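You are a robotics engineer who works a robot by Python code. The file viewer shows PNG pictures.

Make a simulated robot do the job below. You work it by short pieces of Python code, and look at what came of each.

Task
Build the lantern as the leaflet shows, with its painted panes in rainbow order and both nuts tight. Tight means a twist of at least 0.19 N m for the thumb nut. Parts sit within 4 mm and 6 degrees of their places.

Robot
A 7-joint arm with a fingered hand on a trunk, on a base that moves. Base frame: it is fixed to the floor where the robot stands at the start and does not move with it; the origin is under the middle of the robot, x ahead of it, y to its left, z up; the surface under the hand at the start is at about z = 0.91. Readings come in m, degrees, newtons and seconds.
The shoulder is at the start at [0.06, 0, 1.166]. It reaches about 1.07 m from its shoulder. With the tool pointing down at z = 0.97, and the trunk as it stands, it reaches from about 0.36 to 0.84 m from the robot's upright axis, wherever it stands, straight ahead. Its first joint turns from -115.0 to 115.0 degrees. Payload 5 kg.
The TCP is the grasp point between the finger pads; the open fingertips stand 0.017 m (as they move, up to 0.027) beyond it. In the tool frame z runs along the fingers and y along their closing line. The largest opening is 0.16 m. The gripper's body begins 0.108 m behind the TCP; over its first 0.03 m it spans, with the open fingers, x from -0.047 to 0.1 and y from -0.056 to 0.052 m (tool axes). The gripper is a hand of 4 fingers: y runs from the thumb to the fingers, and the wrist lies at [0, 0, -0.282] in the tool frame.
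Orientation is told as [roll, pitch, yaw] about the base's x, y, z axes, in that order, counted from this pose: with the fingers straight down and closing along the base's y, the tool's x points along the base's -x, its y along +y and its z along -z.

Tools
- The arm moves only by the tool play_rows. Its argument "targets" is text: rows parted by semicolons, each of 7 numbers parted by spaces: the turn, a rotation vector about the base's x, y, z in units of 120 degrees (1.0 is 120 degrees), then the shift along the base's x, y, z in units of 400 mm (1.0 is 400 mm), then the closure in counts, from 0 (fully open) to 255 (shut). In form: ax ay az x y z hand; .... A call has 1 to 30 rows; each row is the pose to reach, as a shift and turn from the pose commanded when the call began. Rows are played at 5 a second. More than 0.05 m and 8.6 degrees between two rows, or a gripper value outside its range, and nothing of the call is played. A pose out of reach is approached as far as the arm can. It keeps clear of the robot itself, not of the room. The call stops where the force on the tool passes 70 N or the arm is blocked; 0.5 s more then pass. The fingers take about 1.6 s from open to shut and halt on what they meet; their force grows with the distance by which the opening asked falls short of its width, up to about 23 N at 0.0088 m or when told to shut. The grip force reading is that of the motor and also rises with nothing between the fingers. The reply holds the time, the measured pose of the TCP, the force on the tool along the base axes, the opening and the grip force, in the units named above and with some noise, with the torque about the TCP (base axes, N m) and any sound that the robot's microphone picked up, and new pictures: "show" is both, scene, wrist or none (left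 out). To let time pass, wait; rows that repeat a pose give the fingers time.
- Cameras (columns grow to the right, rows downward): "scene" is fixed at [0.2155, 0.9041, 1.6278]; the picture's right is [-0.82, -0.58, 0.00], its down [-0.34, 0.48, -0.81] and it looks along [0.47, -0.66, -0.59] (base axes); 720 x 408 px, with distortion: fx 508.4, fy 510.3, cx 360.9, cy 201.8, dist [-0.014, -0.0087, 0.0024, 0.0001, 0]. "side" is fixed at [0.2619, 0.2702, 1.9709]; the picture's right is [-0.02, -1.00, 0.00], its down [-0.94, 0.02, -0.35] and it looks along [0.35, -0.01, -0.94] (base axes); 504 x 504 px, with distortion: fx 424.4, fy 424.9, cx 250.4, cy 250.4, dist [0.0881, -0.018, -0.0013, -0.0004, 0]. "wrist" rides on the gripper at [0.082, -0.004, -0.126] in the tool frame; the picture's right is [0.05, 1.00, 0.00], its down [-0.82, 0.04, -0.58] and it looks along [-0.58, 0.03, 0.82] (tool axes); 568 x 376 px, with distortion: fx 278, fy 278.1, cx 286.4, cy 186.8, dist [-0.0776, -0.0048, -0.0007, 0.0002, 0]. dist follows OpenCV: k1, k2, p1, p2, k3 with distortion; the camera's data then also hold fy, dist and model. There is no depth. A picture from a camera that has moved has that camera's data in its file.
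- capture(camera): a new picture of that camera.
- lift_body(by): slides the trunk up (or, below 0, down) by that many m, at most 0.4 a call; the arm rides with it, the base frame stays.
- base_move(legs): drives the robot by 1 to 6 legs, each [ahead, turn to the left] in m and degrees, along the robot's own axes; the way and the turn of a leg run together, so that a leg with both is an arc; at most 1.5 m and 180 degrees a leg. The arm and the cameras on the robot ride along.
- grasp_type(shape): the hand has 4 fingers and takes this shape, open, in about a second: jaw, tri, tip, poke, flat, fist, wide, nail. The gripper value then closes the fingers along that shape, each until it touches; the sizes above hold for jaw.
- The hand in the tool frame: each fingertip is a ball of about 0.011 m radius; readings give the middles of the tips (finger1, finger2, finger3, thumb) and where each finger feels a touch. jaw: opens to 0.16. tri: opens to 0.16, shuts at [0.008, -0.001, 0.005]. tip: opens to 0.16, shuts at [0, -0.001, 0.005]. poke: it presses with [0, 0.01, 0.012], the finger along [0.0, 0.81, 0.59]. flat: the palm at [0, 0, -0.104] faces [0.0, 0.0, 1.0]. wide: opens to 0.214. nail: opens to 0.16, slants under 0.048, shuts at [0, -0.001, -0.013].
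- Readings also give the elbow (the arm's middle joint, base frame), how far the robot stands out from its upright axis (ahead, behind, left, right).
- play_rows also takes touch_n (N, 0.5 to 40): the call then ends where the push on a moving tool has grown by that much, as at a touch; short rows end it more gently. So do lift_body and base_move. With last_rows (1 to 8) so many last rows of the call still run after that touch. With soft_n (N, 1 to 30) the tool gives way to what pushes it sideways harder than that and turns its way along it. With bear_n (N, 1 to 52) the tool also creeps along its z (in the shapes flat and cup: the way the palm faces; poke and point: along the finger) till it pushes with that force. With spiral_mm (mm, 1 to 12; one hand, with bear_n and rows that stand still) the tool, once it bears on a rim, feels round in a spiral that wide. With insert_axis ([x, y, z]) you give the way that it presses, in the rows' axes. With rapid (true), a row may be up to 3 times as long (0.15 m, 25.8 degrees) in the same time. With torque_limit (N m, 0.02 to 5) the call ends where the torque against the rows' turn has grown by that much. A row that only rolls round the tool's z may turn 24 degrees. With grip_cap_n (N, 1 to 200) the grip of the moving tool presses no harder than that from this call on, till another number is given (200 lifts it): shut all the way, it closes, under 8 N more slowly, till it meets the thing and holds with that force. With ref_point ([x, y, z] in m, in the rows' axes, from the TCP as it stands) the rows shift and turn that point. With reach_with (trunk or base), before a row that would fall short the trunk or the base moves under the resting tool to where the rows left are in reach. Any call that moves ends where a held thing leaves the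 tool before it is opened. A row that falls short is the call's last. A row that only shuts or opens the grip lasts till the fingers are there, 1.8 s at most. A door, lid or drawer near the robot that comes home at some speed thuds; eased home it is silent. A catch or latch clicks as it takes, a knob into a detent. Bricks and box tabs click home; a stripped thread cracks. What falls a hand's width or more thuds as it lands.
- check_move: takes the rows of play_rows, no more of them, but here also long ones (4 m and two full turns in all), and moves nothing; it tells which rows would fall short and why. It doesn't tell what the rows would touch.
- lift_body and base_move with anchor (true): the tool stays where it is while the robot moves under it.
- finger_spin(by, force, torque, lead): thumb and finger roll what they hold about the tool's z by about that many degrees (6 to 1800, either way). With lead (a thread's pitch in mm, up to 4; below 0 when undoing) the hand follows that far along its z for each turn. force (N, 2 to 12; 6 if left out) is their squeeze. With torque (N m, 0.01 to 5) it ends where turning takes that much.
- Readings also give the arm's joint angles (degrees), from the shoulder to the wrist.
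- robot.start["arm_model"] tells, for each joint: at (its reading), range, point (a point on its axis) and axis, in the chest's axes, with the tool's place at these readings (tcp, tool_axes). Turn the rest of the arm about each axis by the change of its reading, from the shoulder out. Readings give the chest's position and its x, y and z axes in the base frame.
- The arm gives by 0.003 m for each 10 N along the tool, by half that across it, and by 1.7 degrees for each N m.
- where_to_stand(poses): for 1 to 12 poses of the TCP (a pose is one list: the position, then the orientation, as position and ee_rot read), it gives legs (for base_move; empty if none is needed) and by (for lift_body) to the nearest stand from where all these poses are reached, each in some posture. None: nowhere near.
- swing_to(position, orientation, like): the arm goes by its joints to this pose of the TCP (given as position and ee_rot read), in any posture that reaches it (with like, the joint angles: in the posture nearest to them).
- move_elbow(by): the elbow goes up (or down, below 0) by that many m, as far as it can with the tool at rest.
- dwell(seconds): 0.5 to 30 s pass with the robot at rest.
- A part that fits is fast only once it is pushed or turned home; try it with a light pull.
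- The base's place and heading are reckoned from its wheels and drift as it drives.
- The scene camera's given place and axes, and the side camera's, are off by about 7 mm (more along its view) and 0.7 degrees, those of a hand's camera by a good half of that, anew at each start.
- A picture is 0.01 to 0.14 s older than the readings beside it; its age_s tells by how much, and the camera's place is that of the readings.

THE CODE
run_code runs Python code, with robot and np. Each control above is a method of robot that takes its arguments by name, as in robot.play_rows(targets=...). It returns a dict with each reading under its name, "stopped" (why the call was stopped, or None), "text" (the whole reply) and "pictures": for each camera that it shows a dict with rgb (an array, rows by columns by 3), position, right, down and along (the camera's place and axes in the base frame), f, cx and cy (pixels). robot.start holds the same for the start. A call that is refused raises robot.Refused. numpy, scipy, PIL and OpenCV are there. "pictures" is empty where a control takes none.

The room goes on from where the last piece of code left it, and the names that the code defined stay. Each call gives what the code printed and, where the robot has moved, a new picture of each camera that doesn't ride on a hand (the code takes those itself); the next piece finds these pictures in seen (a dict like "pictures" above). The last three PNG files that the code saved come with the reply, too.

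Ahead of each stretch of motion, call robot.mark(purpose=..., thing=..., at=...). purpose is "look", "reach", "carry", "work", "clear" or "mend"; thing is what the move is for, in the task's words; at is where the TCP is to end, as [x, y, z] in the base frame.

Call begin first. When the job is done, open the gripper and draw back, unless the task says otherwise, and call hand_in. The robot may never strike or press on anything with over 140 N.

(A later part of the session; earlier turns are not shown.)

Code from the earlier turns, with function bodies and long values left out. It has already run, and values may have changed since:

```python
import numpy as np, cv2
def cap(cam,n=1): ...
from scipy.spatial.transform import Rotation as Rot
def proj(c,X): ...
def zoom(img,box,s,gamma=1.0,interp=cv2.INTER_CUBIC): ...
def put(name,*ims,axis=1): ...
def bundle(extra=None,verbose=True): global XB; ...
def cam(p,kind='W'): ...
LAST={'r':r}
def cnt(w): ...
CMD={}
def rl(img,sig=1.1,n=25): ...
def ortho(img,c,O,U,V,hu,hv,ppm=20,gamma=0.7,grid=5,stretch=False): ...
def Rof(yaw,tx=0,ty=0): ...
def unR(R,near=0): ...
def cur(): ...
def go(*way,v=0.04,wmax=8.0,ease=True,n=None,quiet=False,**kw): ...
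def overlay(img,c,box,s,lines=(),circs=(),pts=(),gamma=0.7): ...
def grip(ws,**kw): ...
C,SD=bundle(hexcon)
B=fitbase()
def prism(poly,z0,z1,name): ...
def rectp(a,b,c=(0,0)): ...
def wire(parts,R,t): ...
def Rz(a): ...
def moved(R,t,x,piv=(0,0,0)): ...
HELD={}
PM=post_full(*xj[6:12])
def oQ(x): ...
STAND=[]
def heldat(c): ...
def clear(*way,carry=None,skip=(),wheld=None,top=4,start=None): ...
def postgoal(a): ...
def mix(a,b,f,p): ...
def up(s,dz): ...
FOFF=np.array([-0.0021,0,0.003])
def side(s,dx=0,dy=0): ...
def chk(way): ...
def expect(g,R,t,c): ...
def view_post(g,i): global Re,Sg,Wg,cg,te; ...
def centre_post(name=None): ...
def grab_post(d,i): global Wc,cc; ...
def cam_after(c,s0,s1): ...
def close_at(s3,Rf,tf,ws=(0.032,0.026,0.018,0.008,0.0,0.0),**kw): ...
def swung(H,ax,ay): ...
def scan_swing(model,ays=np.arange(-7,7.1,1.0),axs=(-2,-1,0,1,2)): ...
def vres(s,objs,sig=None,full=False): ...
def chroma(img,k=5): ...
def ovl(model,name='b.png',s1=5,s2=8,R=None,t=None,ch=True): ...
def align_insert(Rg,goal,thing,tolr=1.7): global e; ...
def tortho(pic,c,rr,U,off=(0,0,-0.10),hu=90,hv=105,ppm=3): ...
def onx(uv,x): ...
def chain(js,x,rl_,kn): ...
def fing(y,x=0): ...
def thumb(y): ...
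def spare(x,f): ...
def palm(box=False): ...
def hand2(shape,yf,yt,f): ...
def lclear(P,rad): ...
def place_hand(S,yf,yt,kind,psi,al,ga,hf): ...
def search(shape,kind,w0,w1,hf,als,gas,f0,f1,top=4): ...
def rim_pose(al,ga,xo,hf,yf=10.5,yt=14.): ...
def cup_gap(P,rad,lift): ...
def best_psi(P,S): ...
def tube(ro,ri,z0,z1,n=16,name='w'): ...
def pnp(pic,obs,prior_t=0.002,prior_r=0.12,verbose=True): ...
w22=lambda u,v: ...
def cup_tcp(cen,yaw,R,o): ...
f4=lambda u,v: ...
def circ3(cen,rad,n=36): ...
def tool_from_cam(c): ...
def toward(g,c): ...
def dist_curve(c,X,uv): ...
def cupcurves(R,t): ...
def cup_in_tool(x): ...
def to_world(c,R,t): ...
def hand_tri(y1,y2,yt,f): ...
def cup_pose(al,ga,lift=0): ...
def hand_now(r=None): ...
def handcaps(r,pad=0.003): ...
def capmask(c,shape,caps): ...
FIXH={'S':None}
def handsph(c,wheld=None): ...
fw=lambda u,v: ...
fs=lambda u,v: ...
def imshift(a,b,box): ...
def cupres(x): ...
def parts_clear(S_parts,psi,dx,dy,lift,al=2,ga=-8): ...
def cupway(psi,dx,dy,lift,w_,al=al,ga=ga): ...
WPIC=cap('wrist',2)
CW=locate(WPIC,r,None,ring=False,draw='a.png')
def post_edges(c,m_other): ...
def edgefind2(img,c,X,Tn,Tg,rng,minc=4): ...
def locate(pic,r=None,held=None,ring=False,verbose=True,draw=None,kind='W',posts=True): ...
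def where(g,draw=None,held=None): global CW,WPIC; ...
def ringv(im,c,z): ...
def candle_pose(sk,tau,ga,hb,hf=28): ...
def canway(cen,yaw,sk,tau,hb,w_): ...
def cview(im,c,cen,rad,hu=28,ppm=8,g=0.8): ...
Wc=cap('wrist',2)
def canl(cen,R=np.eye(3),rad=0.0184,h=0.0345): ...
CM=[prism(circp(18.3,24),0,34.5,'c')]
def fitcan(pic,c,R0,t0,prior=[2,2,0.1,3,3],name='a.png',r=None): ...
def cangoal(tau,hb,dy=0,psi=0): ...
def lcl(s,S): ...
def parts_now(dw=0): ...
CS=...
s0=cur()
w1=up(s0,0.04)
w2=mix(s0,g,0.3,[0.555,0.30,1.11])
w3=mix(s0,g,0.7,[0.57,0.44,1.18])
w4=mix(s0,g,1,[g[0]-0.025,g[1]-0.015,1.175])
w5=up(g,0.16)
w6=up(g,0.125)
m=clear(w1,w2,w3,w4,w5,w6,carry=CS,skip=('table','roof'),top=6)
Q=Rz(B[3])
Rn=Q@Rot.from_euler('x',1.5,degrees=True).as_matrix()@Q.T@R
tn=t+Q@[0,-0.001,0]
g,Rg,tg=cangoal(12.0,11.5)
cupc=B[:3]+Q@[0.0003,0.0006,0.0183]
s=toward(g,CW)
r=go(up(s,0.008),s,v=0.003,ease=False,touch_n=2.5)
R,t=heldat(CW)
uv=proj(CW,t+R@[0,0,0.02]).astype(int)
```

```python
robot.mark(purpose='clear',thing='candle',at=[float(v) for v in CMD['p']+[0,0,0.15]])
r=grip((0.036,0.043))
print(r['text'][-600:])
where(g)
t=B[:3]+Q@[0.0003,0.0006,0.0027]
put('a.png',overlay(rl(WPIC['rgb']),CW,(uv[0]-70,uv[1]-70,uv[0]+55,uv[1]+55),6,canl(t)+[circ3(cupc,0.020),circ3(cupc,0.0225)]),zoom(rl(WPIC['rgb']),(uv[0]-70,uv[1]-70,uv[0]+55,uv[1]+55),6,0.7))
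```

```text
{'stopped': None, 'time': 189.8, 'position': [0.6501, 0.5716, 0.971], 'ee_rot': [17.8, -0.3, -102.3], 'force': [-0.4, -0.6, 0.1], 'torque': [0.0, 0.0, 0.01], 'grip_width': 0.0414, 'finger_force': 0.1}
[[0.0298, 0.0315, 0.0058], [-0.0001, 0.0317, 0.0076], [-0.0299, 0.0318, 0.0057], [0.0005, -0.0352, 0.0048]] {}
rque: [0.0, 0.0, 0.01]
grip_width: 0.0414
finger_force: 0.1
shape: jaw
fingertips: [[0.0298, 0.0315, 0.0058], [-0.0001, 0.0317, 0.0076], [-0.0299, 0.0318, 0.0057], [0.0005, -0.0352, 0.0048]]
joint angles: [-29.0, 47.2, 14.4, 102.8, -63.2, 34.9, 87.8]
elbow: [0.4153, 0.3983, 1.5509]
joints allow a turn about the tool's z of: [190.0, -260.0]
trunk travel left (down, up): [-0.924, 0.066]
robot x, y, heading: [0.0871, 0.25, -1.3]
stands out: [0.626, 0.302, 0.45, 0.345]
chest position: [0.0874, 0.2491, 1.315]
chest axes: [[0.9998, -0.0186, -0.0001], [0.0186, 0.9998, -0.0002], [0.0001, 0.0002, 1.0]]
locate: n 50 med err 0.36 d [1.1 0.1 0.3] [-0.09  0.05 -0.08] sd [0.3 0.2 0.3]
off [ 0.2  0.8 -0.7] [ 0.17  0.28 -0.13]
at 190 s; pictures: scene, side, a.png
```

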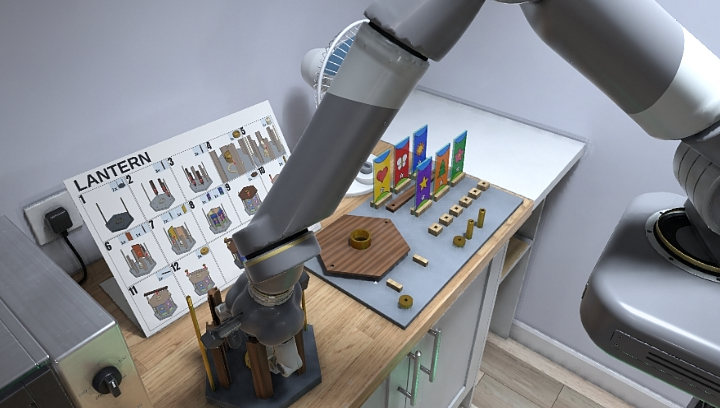

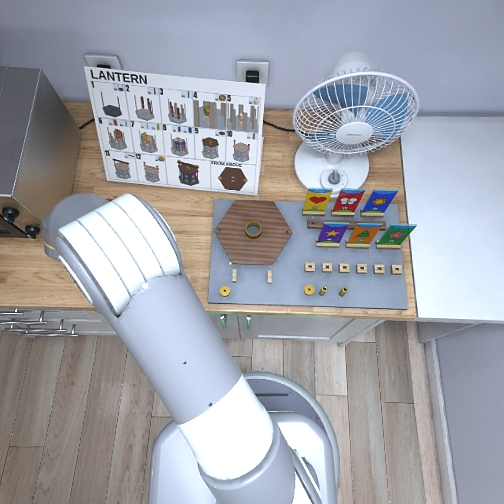

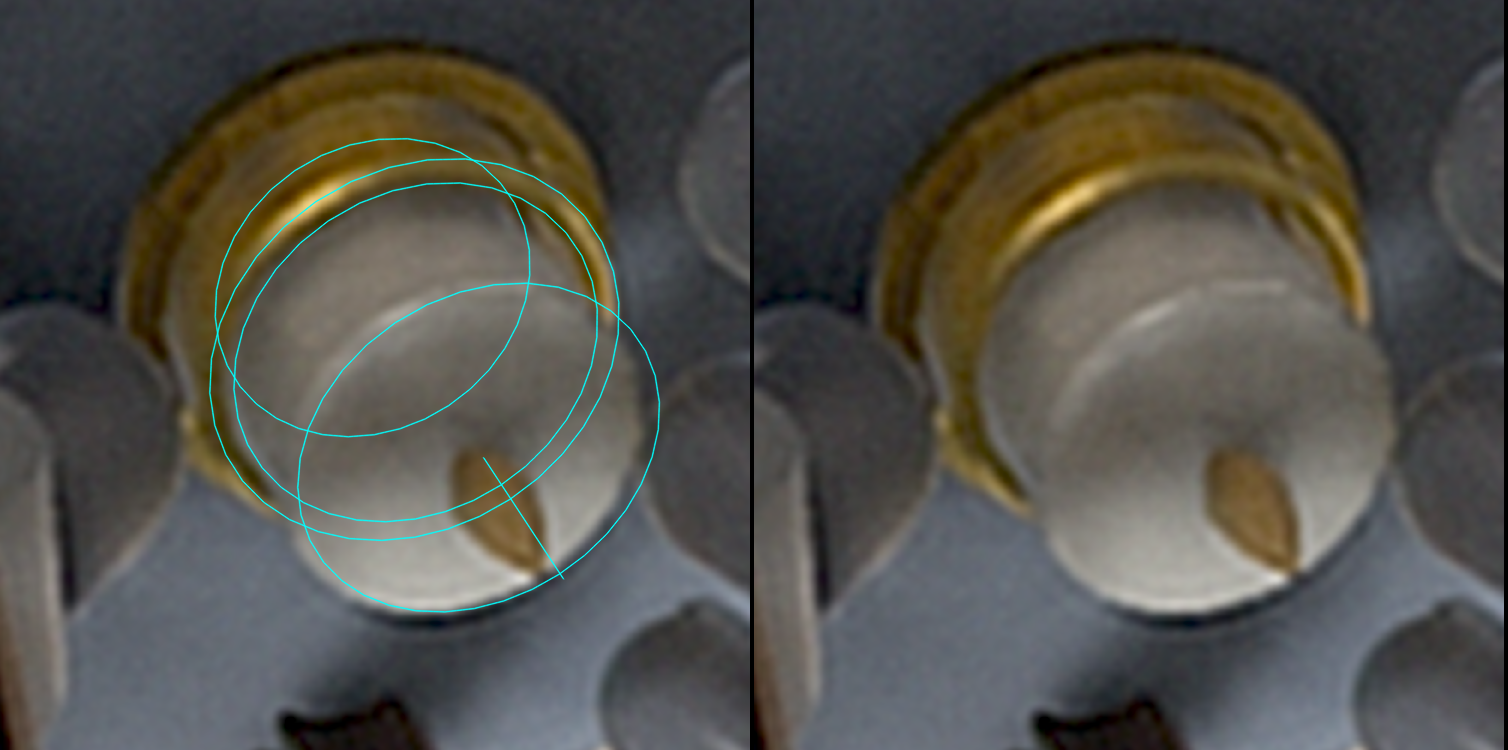

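```python
Wa=cap('wrist',4); ca=locate(Wa,LAST['r']); Was=rl(Wa['rgb'])
for P in PM: print(P['name'],(P['poly']*1e3).round(1).tolist(),P['z'])
for parts,R,t in STAND: 
    tt=Q.T@(R@[0,0,0.1306]+t-B[:3])*1e3; tb_=Q.T@(t-B[:3])*1e3
    print(len(parts),tb_.round(1),tt.round(1),np.degrees(np.arctan2(tt[1],tt[0])).round(1),np.hypot(*tt[:2]).round(1),np.degrees(Rot.from_matrix(Q.T@R).as_rotvec()).round(1))
def topview(img,c,a,hu=18,ppm=14,g=0.7,z=0.1306):
    R,t=postgoal(a); O=t+[0,0,z]; o=ortho(img,c,O,R[:,0],R[:,1],hu,hu,ppm,g,grid=0,stretch=True)
    for P in PM:
        if P['name']!='tenon': cv2.polylines(o,[np.int32(np.round(np.c_[P['poly'][:,0]*1e3+hu,hu-P['poly'][:,1]*1e3]*ppm*16))],True,(0,255,255),1,cv2.LINE_AA,4)
    return o
put('a.png',*[topview(Was,ca,a) for a in(120,180,240)])
put('b.png',zoom(Was,(0,0,568,376),2.5,0.7))
print({k:XB[k].round(4).tolist() for k in XB if k[:3] in('red','ora','yel','grn','blu','pur')})
```

```text
locate: n 51 med err 0.37 d [1.3 0.2 0.2] [-0.09  0.05 -0.08] sd [0.3 0.2 0.3]
core [[1.1, -8.0], [5.7, 0.0], [1.1, 8.0], [-7.5, 3.0], [-7.5, -3.0]] (0.0, np.float64(0.130582396602995))
lip11 [[-3.7, 11.6], [-0.9, 6.8], [1.1, 8.0], [-1.7, 12.8]] (0.0, np.float64(0.130582396602995))
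lip10 [[-10.3, 7.8], [-7.5, 3.0], [-5.5, 4.2], [-8.2, 9.0]] (0.0, np.float64(0.130582396602995))
lip-11 [[-0.9, -6.8], [-3.7, -11.6], [-1.7, -12.8], [1.1, -8.0]] (0.0, np.float64(0.130582396602995))
lip-10 [[-10.3, -7.8], [-8.2, -9.0], [-5.5, -4.2], [-7.5, -3.0]] (0.0, np.float64(0.130582396602995))
tenon [[-3.8, -4.0], [1.8, -4.0], [1.8, 4.0], [-3.8, 4.0]] (-0.011, 0.0)
5 [-35.9  62.3   0. ] [-35.9  62.3 130.6] 120.0 71.9 [  0.   0. 120.]
5 [35.9 62.3  0. ] [ 35.9  62.3 130.6] 60.0 71.9 [ 0.  0. 60.]
5 [71.9  0.   0. ] [ 71.9   0.  130.6] 0.0 71.9 [0. 0. 0.]
5 [-71.9  -0.    0. ] [-71.9  -0.  130.6] -180.0 71.9 [  0.   0. 180.]
5 [ 35.9 -62.3   0. ] [ 35.9 -62.3 130.6] -60.0 71.9 [  0.   0. -60.]
5 [-35.9 -62.3   0. ] [-35.9 -62.3 130.6] -120.0 71.9 [  -0.   -0. -120.]
{'bluL': [0.7423, -0.0441, 1.051], 'bluR': [0.7388, -0.1004, 1.051], 'grnL': [0.6505, -0.0715, 1.0509], 'grnR': [0.6474, -0.1291, 1.0511], 'oraL': [0.6554, 0.0066, 1.051], 'oraR': [0.6522, -0.0525, 1.0509], 'purL': [0.6607, 0.0829, 1.051], 'purR': [0.6569, 0.0253, 1.051], 'redL': [0.7466, 0.0349, 1.051], 'redR': [0.7435, -0.022, 1.051], 'yelL': [0.7521, 0.113, 1.051], 'yelR': [0.7492, 0.0551, 1.0511]}
at 190 s; pictures: a.png, b.png
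```

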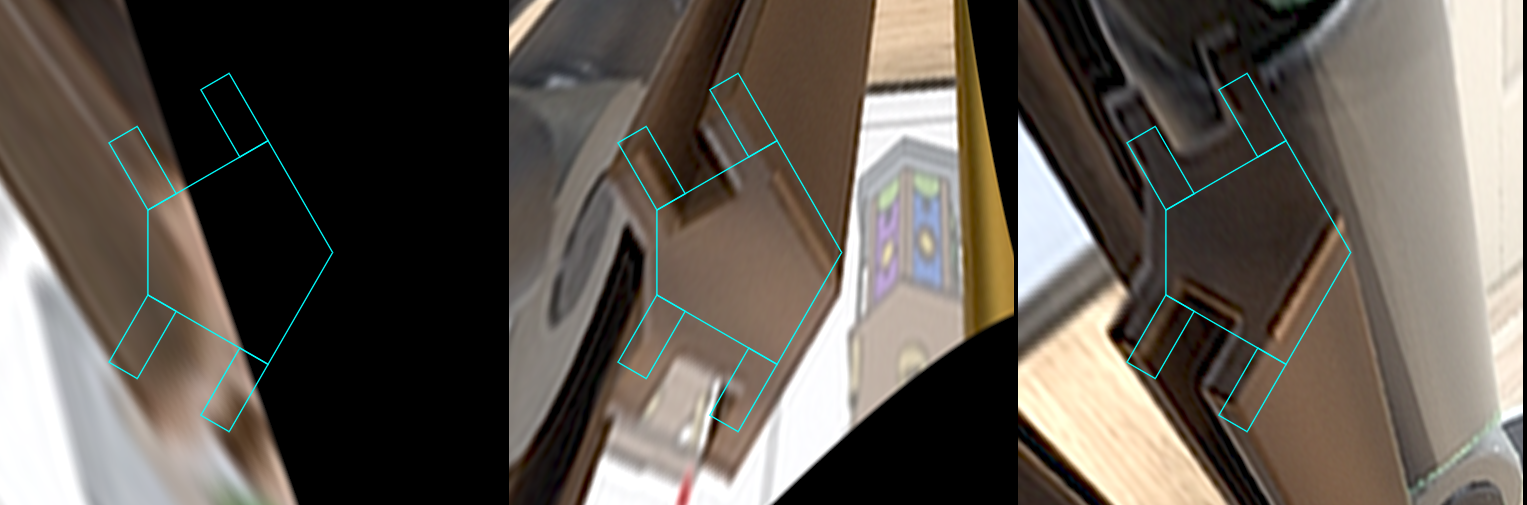

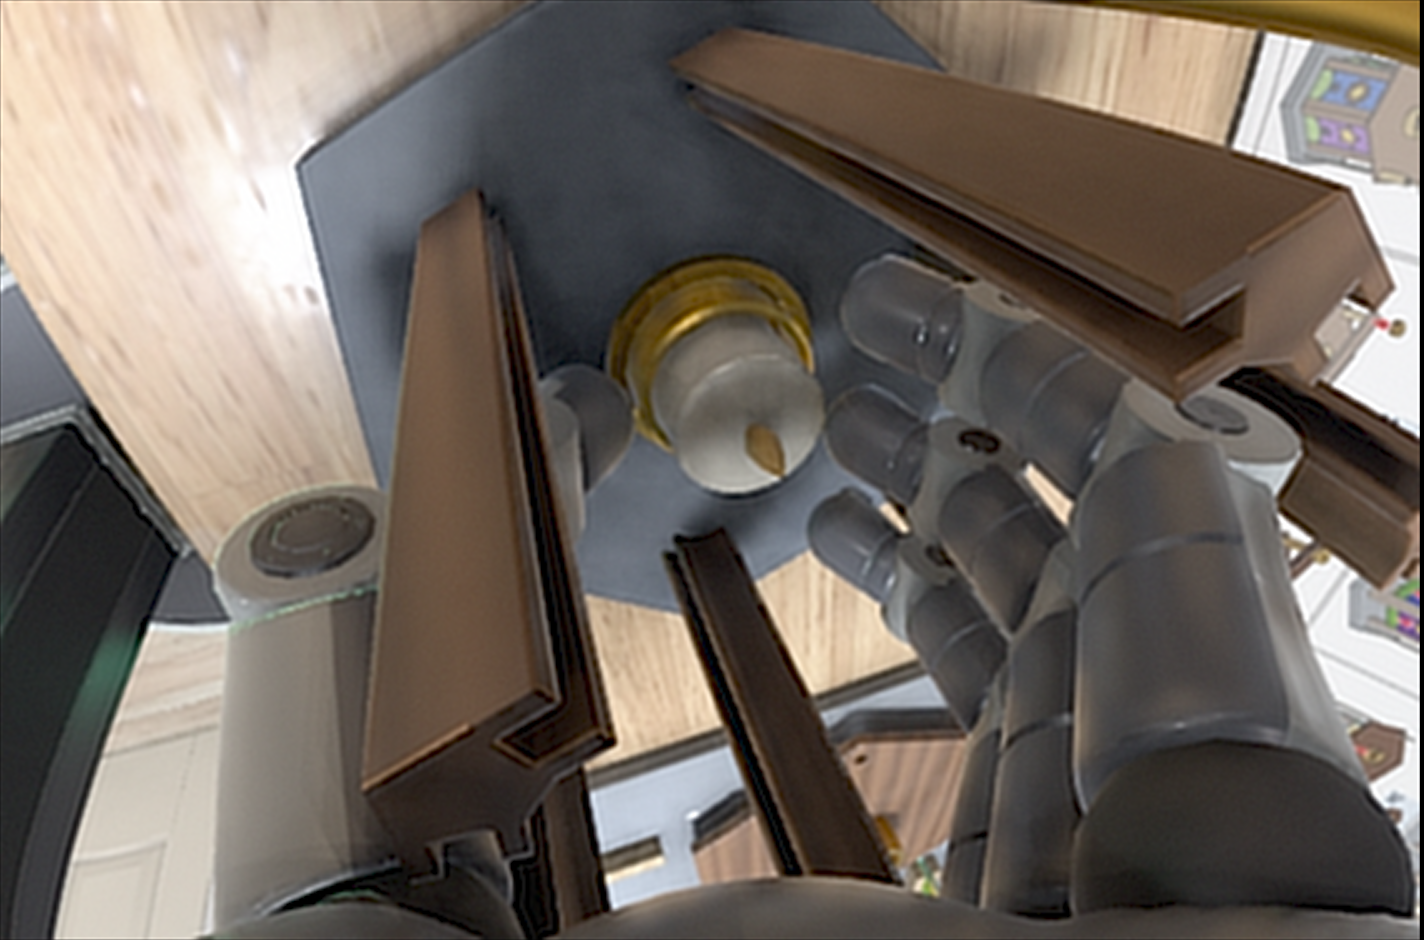

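```python
print(Q.T@(ca['t']-B[:3])*1e3)
put('a.png',*[topview(Was,ca,a,z=z) for z in(0.133,0.1345) for a in(180,240)])
Sa=cap('scene',4)
put('b.png',overlay(Sa['rgb'],C['S'],(180,260,330,408),7,sum([wire(*o) for o in STAND],[])))
```

```text
[-84.5413 -53.7263 161.8217]
at 190 s; pictures: b.png
```

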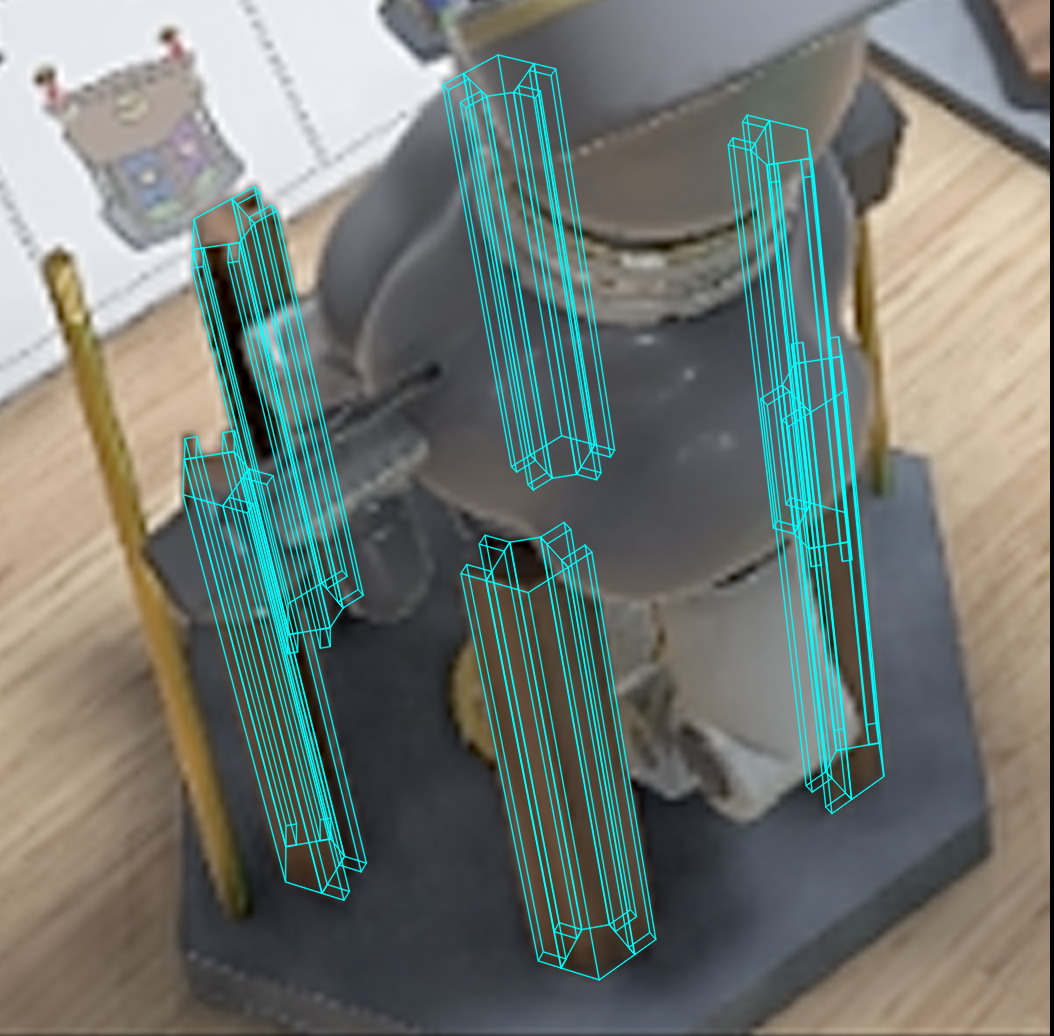

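```python
put('a.png',np.concatenate([topview(Was,ca,a,z=0.1316) for a in(180,240)],1),np.concatenate([topview(Was,ca,a,z=0.1324) for a in(180,240)],1),axis=0)
```

```text
at 190 s; pictures: a.png
```

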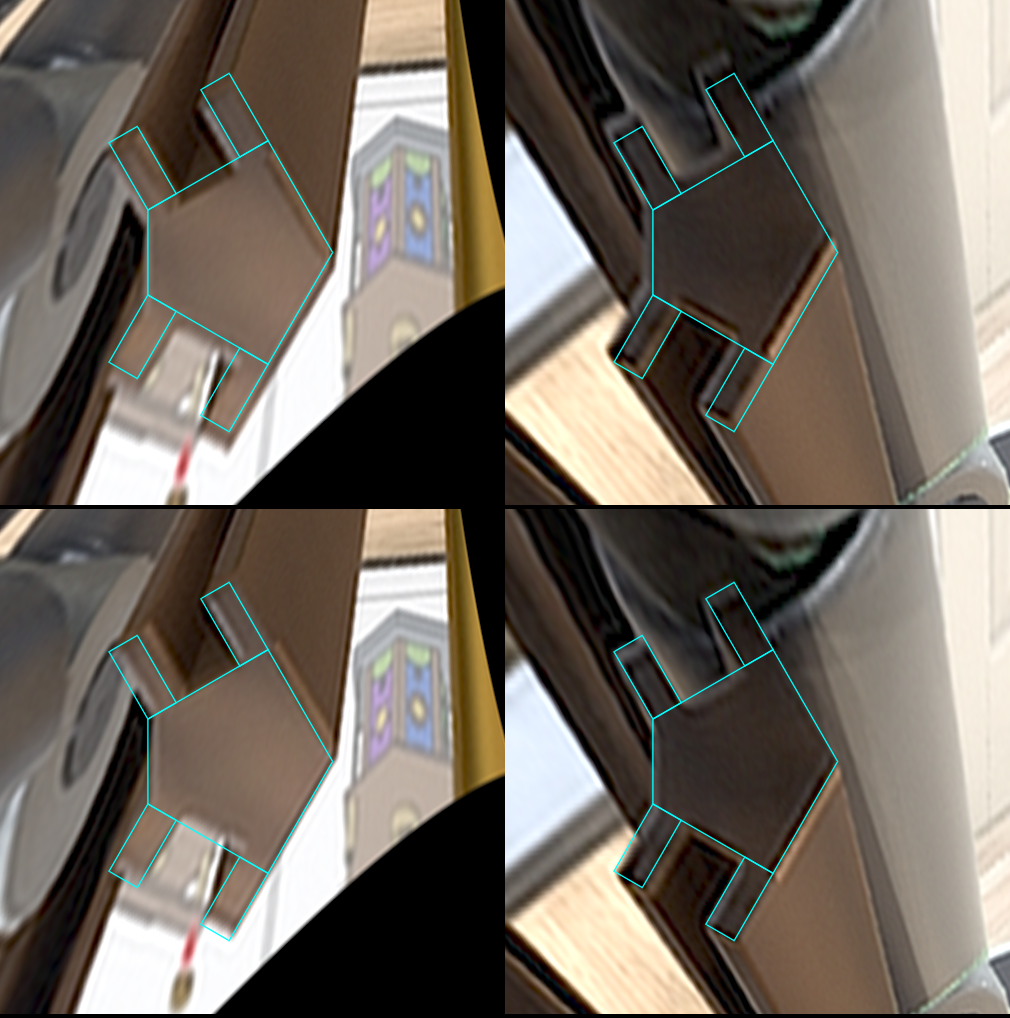

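```python
PTOP=0.132
for P in PM:
    if P['name']!='tenon': P['z']=(0.0,PTOP); P['D'][-2]=PTOP
PW,PT,PH=57.5,3.0,130.0
def panem(w=None,t=None,h=None): return [prism(rectp(w or PW,t or PT),0,h or PH,'pane')]
PN={k:dict(R=Rz(-93.1),t=np.r_[(XB[k+'L']+XB[k+'R'])[:2]/2,1.051-PH*1e-3]) for k in('red','ora','yel','grn','blu','pur')}
ANG=dict(red=30,ora=90,yel=150,grn=210,blu=270,pur=330)
TX=-3.8; PIN=np.array([0,-0.0016,0.005])
def pane_grasp(k,depth=0.009,w=0.03):
    R,t=PN[k]['R'],PN[k]['t']; yaw=np.degrees(np.arctan2(R[1,0],R[0,0])); Rt=Rof(yaw,TX,0)
    return np.r_[t+R@[0,0,PH*1e-3-depth]-Rt@(PIN+FOFF),yaw,TX,0,cnt(w)]
FIXH['S']=None
g=pane_grasp('red'); s0=cur(); print(g)
w1=up(s0,0.115); w2=mix(s0,g,0.3,[0.635,0.555,1.165]); w3=mix(s0,g,0.6,[0.62,0.44,1.175]); w4=mix(s0,g,1,[0.69,0.10,1.11]); w5=up(side(g,0,-0.012),0.04); w6=up(g,0.026)
w2[6]=s0[6]
clear(w1,w2,w3,w4,w5,w6,top=8); clear(g,start=w6,top=6); chk([w1,w2,w3,w4,w5,w6,g])
```

```text
[  0.7462   0.0085   1.0501 -93.1     -3.8      0.     207.    ]
clear: hand-post60 2mm @0.00 [-41.0, 69.0, -48.0]; hand-post120 3mm @0.00 [37.0, 69.0, -48.0]; hand-post300 5mm @0.00 [-13.0, -45.0, -27.0]; hand-fan 6mm @0.99 [18.0, 67.0, -51.0]; hand-post240 8mm @0.00 [8.0, -45.0, -27.0]; hand-red 17mm @0.99 [-2.0, -28.0, 7.0]; hand-base 18mm @0.00 [-2.0, -35.0, 7.0]; hand-post0 20mm @0.00 [-32.0, 51.0, -74.0]
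clear: hand-fan 6mm @0.00 [18.0, 67.0, -51.0]; hand-red 12mm @0.50 [-2.0, -28.0, 7.0]; hand-yel 20mm @0.67 [28.0, 26.0, 8.0]; hand-blu 22mm @0.67 [-32.0, 26.0, 8.0]; hand-ora 35mm @0.83 [-2.0, -49.0, -33.0]; hand-pur 36mm @0.83 [-2.0, -49.0, -33.0]
every row is in reach
at 190 s; pictures: scene, side
```

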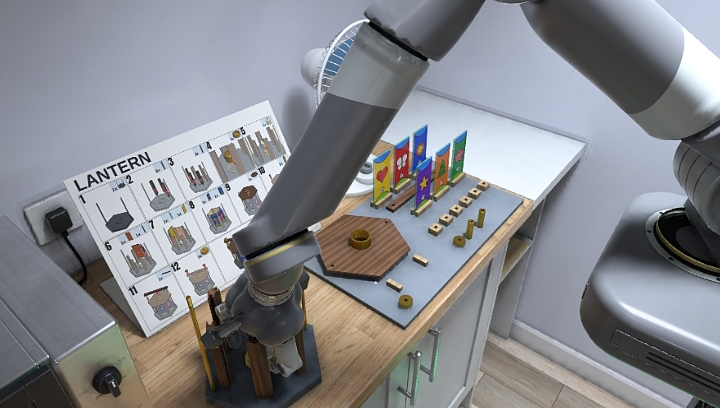

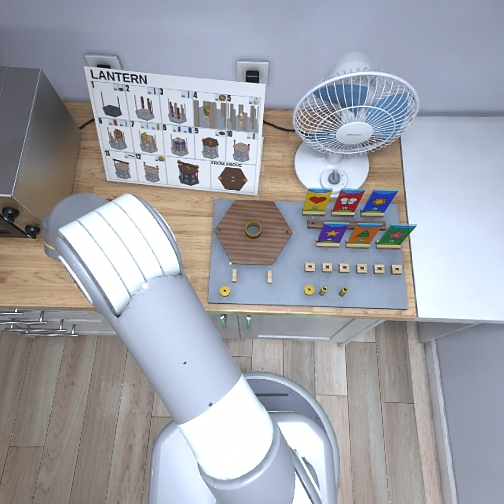

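```python
g=pane_grasp('red',w=0.022)
w1=up(s0,0.115); w2=mix(s0,g,0.3,[0.635,0.555,1.165]); w3=mix(s0,g,0.6,[0.62,0.44,1.175]); w4=mix(s0,g,1,[0.69,0.10,1.11]); w5=up(side(g,0,-0.02),0.036); w6=up(side(g,0,-0.003),0.024)
w2[6]=s0[6]
clear(w2,w3,w4,w5,w6,start=w1,top=5)
robot.mark(purpose='clear',thing='candle',at=[float(v) for v in w1[:3]])
r=go(w1,v=0.02,ease='out')
Wt=cap('wrist',3); ct=locate(Wt,r); put('b.png',zoom(rl(Wt['rgb']),(0,0,568,376),2,0.7))
robot.mark(purpose='reach',thing='red pane',at=[float(v) for v in g[:3]])
r=go(w2,w3,w4,w5,w6,v=0.04,ease='in')
Wg=cap('wrist',3); cg=cam(Wg)
L=sum([wire(panem(),PN[k]['R'],PN[k]['t']) for k in PN],[])
put('a.png',overlay(rl(Wg['rgb']),cg,(0,0,568,376),3,L))
```

```text
clear: hand-fan 12mm @0.99 [18.0, 65.0, -51.0]; hand-red 14mm @0.99 [-2.0, 21.0, 8.0]; hand-post300 18mm @0.00 [-2.0, -35.0, 7.0]; hand-yel 19mm @0.99 [28.0, 21.0, 8.0]; hand-blu 21mm @0.99 [-32.0, 21.0, 8.0]
{'stopped': None, 'time': 192.1, 'position': [0.6521, 0.5722, 1.0873], 'ee_rot': [17.8, -0.2, -102.3], 'force': [0.8, -0.3, 0.0], 'torque': [0.04, -0.02, -0.02], 'grip_width': 0.0414, 'finger_force': 0.1}
locate: n 102 med err 0.39 d [ 0.3 -0.3  0.7] [-0.13  0.01 -0.07] sd [0.4 0.4 0.4]
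{'stopped': None, 'time': 196.7, 'position': [0.7453, 0.0087, 1.0736], 'ee_rot': [3.8, -0.2, -93.5], 'force': [0.2, -0.4, 0.0], 'torque': [0.0, 0.02, -0.01], 'grip_width': 0.0223, 'finger_force': 0.1}
at 197 s; pictures: scene, side, b.png, a.png
```

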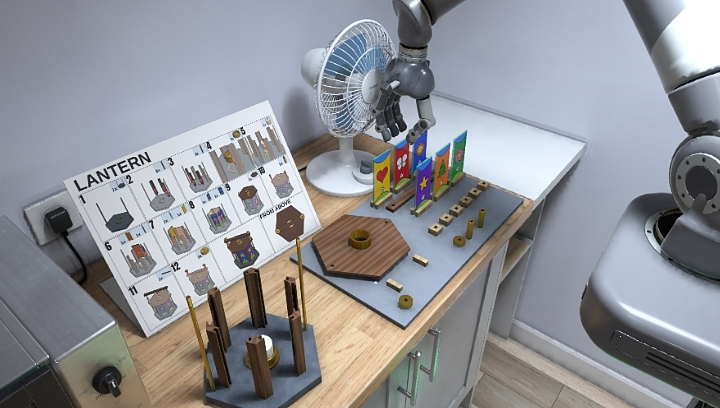

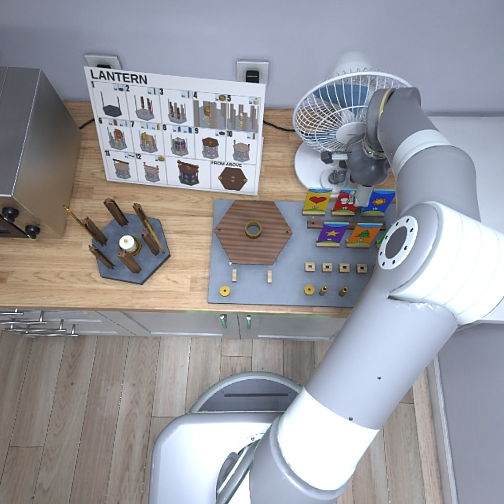

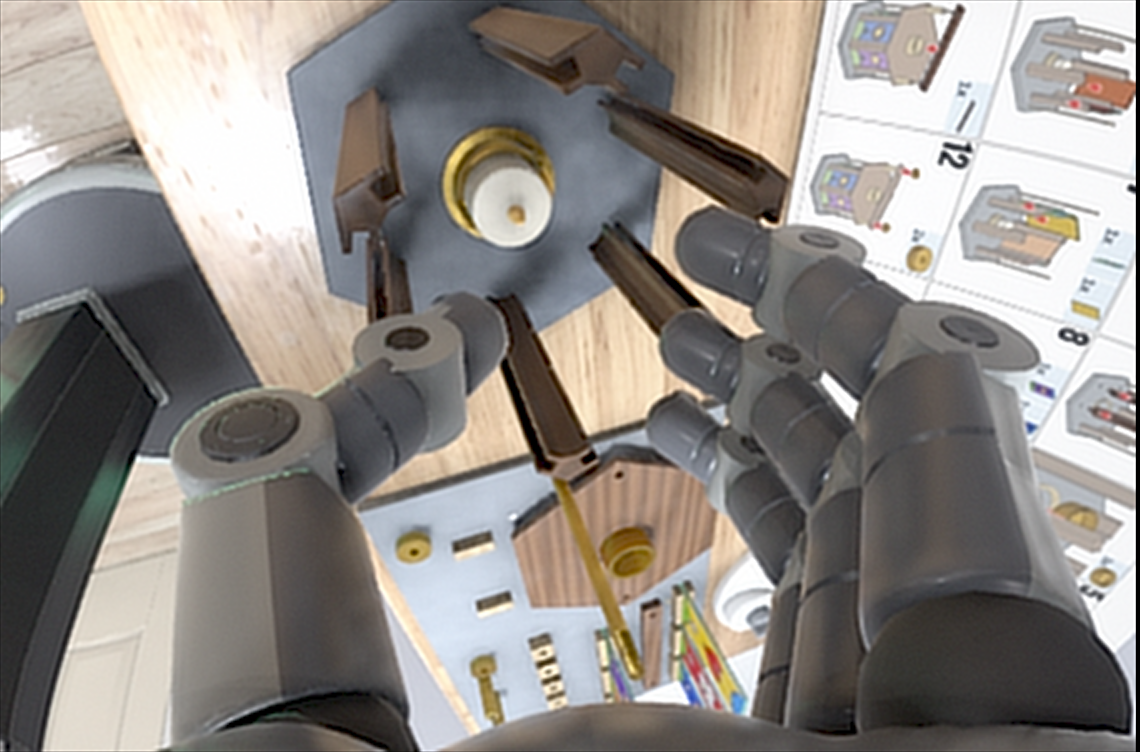

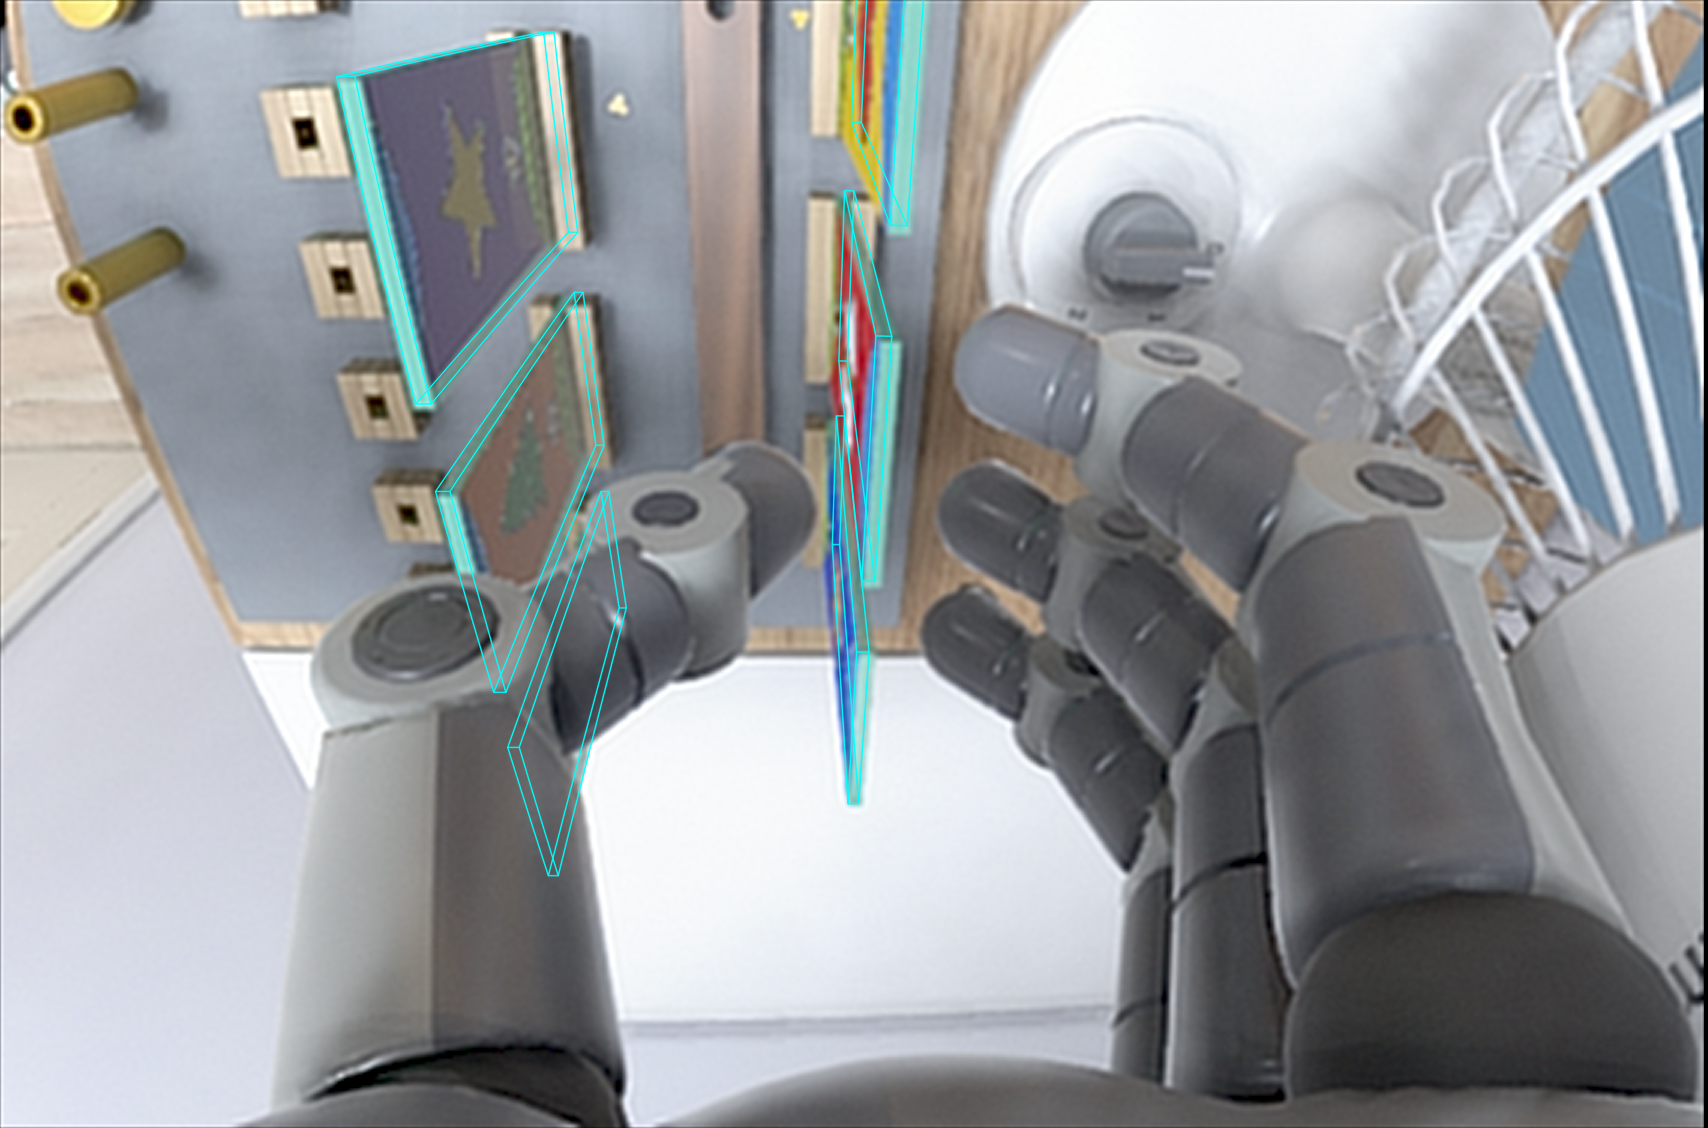

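```python
Wgs=rl(Wg['rgb'])
def paneview(img,c,k,hu=36,hv=8,ppm=14,z=None):
    R,t=PN[k]['R'],PN[k]['t']; o=ortho(img,c,t+R@[0,0,z or PH*1e-3],R[:,0],R[:,1],hu,hv,ppm,0.9,grid=0)
    cv2.rectangle(o,(int((hu-PW/2)*ppm),int((hv-PT/2)*ppm)),(int((hu+PW/2)*ppm),int((hv+PT/2)*ppm)),(255,0,255),1); return o
put('a.png',*[paneview(Wgs,cg,k) for k in('red','pur','blu','yel','ora')],axis=0)
put('b.png',zoom(Wgs,(255,50,315,200),7,0.9),zoom(Wgs,(160,0,220,100),7,0.9))
```

```text
at 197 s; pictures: a.png, b.png
```

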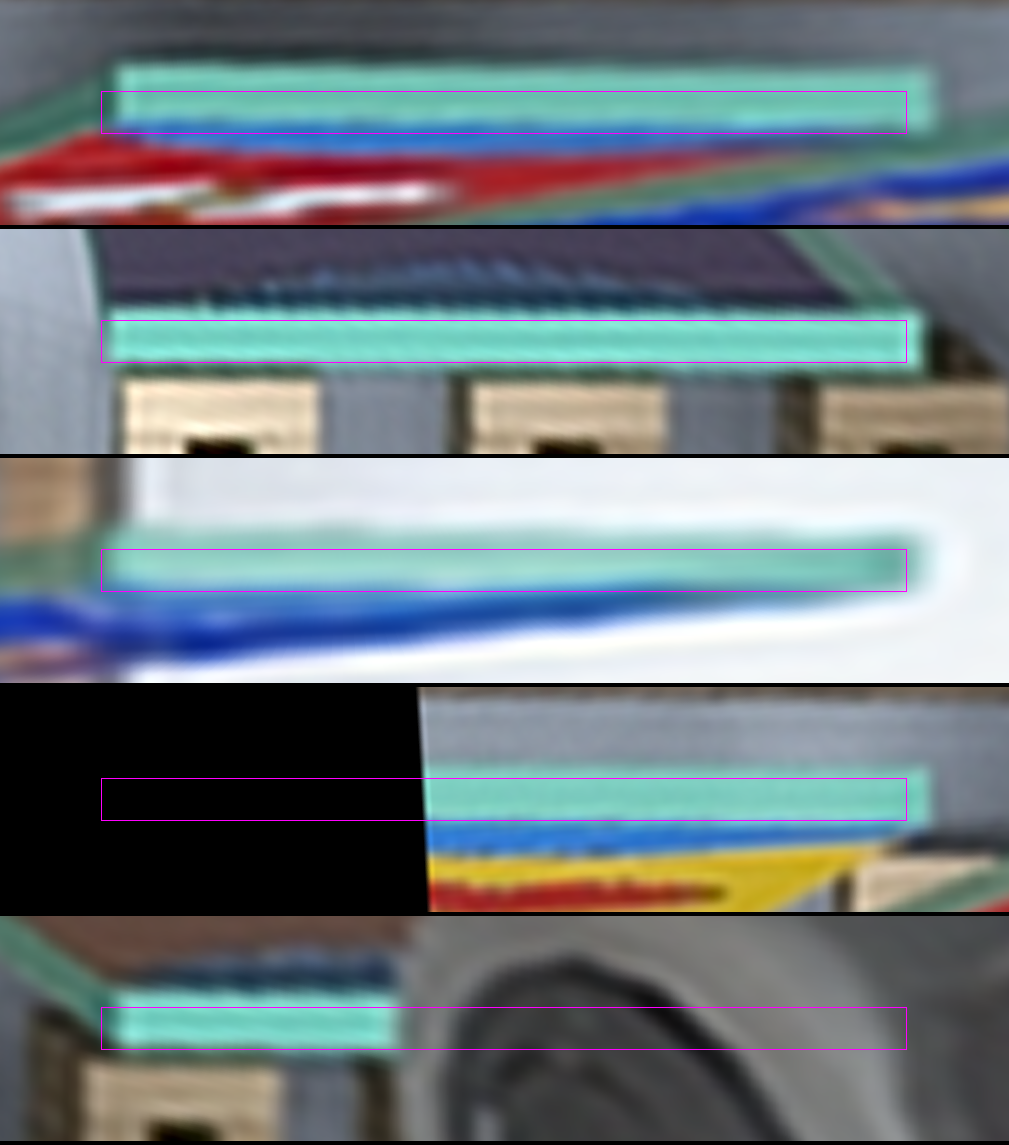

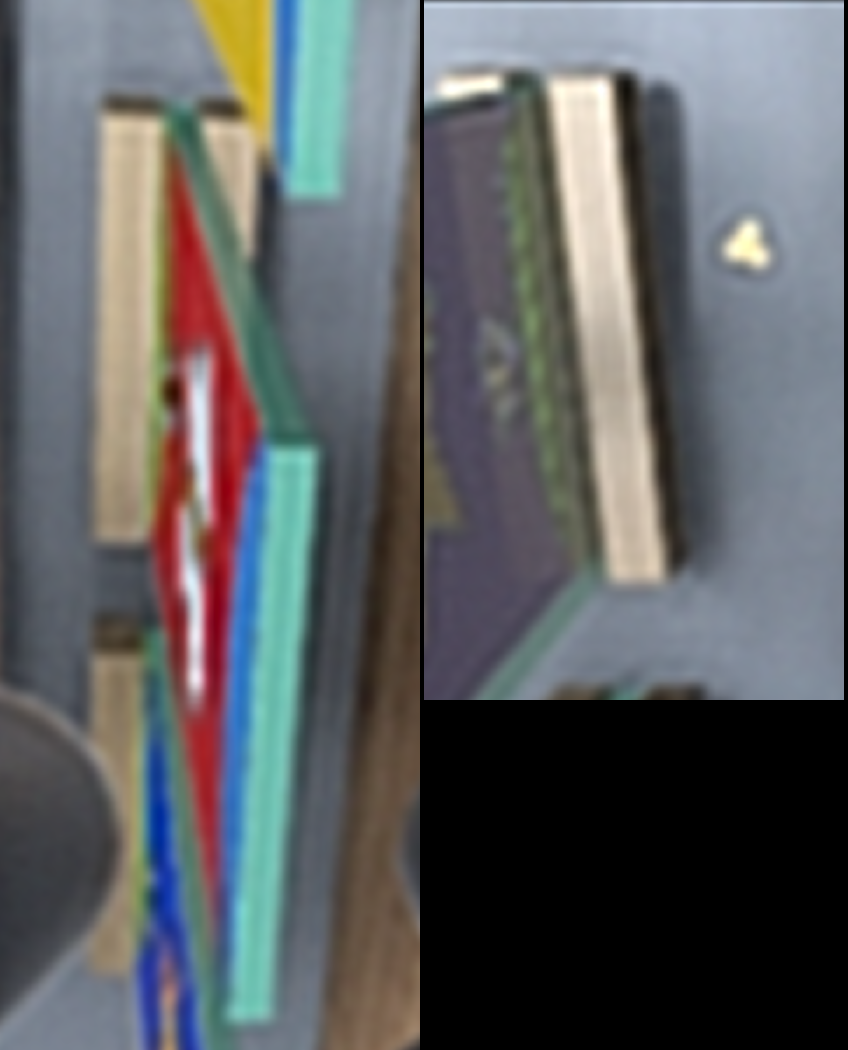

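```python
PW,PT,PH=58.0,4.0,131.0
for k in PN: PN[k]['t'][2]=0.920
def fit_top(img,c,k,update=True,name=None):
    R,t=PN[k]['R'],PN[k]['t']; hu,hv,ppm=36,9,10
    O=t+R@[0,0,PH*1e-3]; o=ortho(img,c,O,R[:,0],R[:,1],hu,hv,ppm,1.0,grid=0).astype(float)
    ref=np.median(o[((o[...,1]-o[...,0])>45)&(o[...,1]>=o[...,2])&(o[...,1]>np.percentile(o[...,1][((o[...,1]-o[...,0])>45)&(o[...,1]>=o[...,2])],40))],0)
    m=(np.linalg.norm(o-ref,axis=2)<48).astype(np.uint8); m=cv2.morphologyEx(m,cv2.MORPH_OPEN,np.ones((15,15),np.uint8))
    n,lab,st,_=cv2.connectedComponentsWithStats(m); m=lab==(1+st[1:,4].argmax())
    cols=np.nonzero(m.sum(0)>15)[0]; u0,u1=cols[0]/ppm-hu,cols[-1]/ppm-hu; cc=cols[20:-20]
    v=hv-(m[:,cc]*np.arange(m.shape[0])[:,None]).sum(0)/m[:,cc].sum(0)/ppm; a,b=np.polyfit(cc/ppm-hu,v,1)
    print(k,'ends %.1f %.1f width %.1f centre %.2f %.2f yaw %.2f thick %.1f'%(u0,u1,u1-u0,(u0+u1)/2,b,np.degrees(a),np.median(m[:,cc].sum(0))/ppm))
    if name:
        o=o.astype(np.uint8).copy(); cv2.drawContours(o,cv2.findContours(m.astype(np.uint8),cv2.RETR_EXTERNAL,cv2.CHAIN_APPROX_NONE)[0],-1,(255,0,255),1); put(name,o)
    if update: PN[k]=dict(R=R@Rz(np.degrees(a)),t=t+R@[(u0+u1)/2e3,b*1e-3,0])
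fit_top(Wgs,cg,'pur',False); fit_top(Wgs,cg,'red',name='b.png')
g=pane_grasp('red',w=0.022); print(g,cur())
s=toward(g,cg); s[3:6]=cur()[3:6]
p,Rt=tool_from_cam(cg); print(unR(Rt,g[3]))
r=go(up(s,0.012),s,v=0.005,ease=False,touch_n=4)
Wg0,cg0=Wg,cg
Wg=cap('wrist',3); cg=cam(Wg); Wgs=rl(Wg['rgb'])
fit_top(Wgs,cg,'red',name='b.png')
g=pane_grasp('red',w=0.022); p,Rt=tool_from_cam(cg); print('off',(Rz(g[3]).T@(p-g[:3])*1e3).round(1),(unR(Rt,g[3])-g[3:6]).round(2))
put('a.png',overlay(Wgs,cg,(200,40,380,260),5,wire(panem(),PN['red']['R'],PN['red']['t'])))
```

```text
pur ends -27.9 29.3 width 57.2 centre 0.70 0.17 yaw -0.41 thick 3.3
red ends -27.4 30.5 width 57.9 centre 1.55 1.07 yaw -0.46 thick 3.7
[  0.7473   0.0069   1.0501 -93.5646  -3.8      0.     220.    ] [  0.7433   0.0087   1.0741 -93.1     -3.8     -0.     220.    ]
[-93.4121  -3.8508  -0.0893]
{'stopped': None, 'time': 198.2, 'position': [0.7464, 0.008, 1.0504], 'ee_rot': [3.9, -0.2, -93.4], 'force': [-0.8, 0.4, -0.4], 'torque': [0.0, -0.03, 0.01], 'grip_width': 0.0223, 'finger_force': 0.0}
red ends -28.9 28.4 width 57.3 centre -0.25 1.64 yaw 0.10 thick 3.7
off [ 0.4 -1.5 -0.2] [ 0.11 -0.   -0.03]
at 198 s; pictures: scene, side, b.png, a.png
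```

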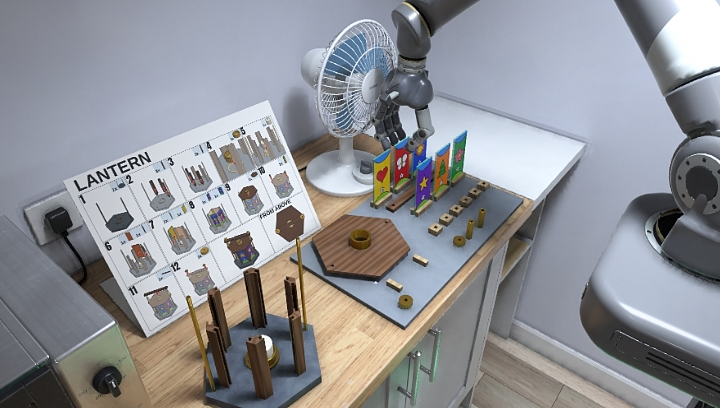

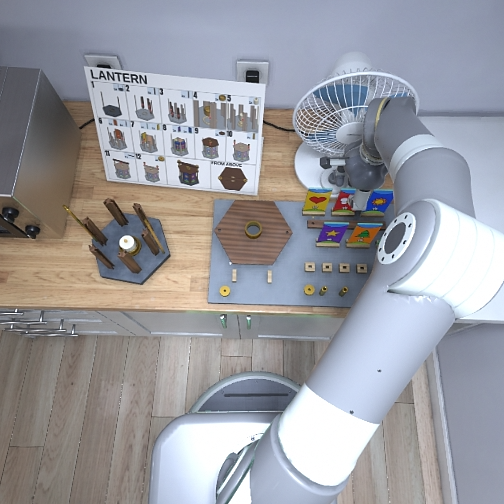

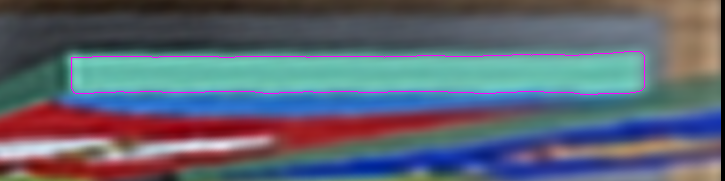

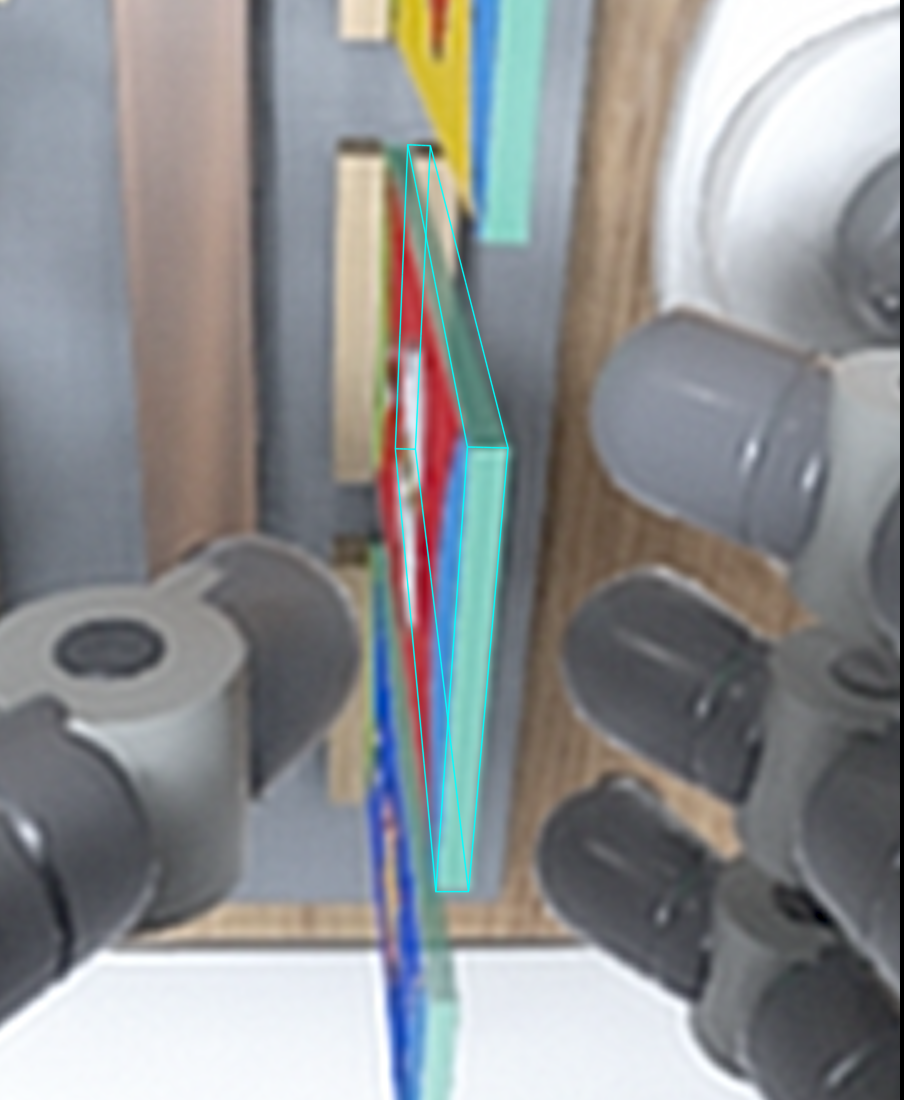

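```python
r=grip((0.014,0.008,0.003,0.0,0.0,0.0))
Wc=cap('wrist',3); cc=cam(Wc); Wcs=rl(Wc['rgb'])
put('a.png',overlay(Wcs,cc,(200,40,380,260),5,wire(panem(),PN['red']['R'],PN['red']['t'])),zoom(Wcs,(230,40,350,260),5,0.8))
```

```text
{'stopped': None, 'time': 200.8, 'position': [0.7465, 0.008, 1.0502], 'ee_rot': [3.9, -0.2, -93.4], 'force': [-0.1, 0.0, 0.5], 'torque': [0.0, -0.01, 0.0], 'grip_width': 0.0042, 'finger_force': 18.5}
[[0.0307, 0.0107, 0.0055], [0.0001, 0.0113, 0.0051], [-0.0303, 0.0109, 0.0059], [0.0001, -0.0114, 0.0025]] {'touch': [[0.0284, 0.0031, 0.0042], [0.0001, 0.0037, 0.0043], [-0.0289, 0.0022, 0.0053], [-0.0002, -0.0007, 0.0049]]}
at 201 s; pictures: scene, side, a.png
```

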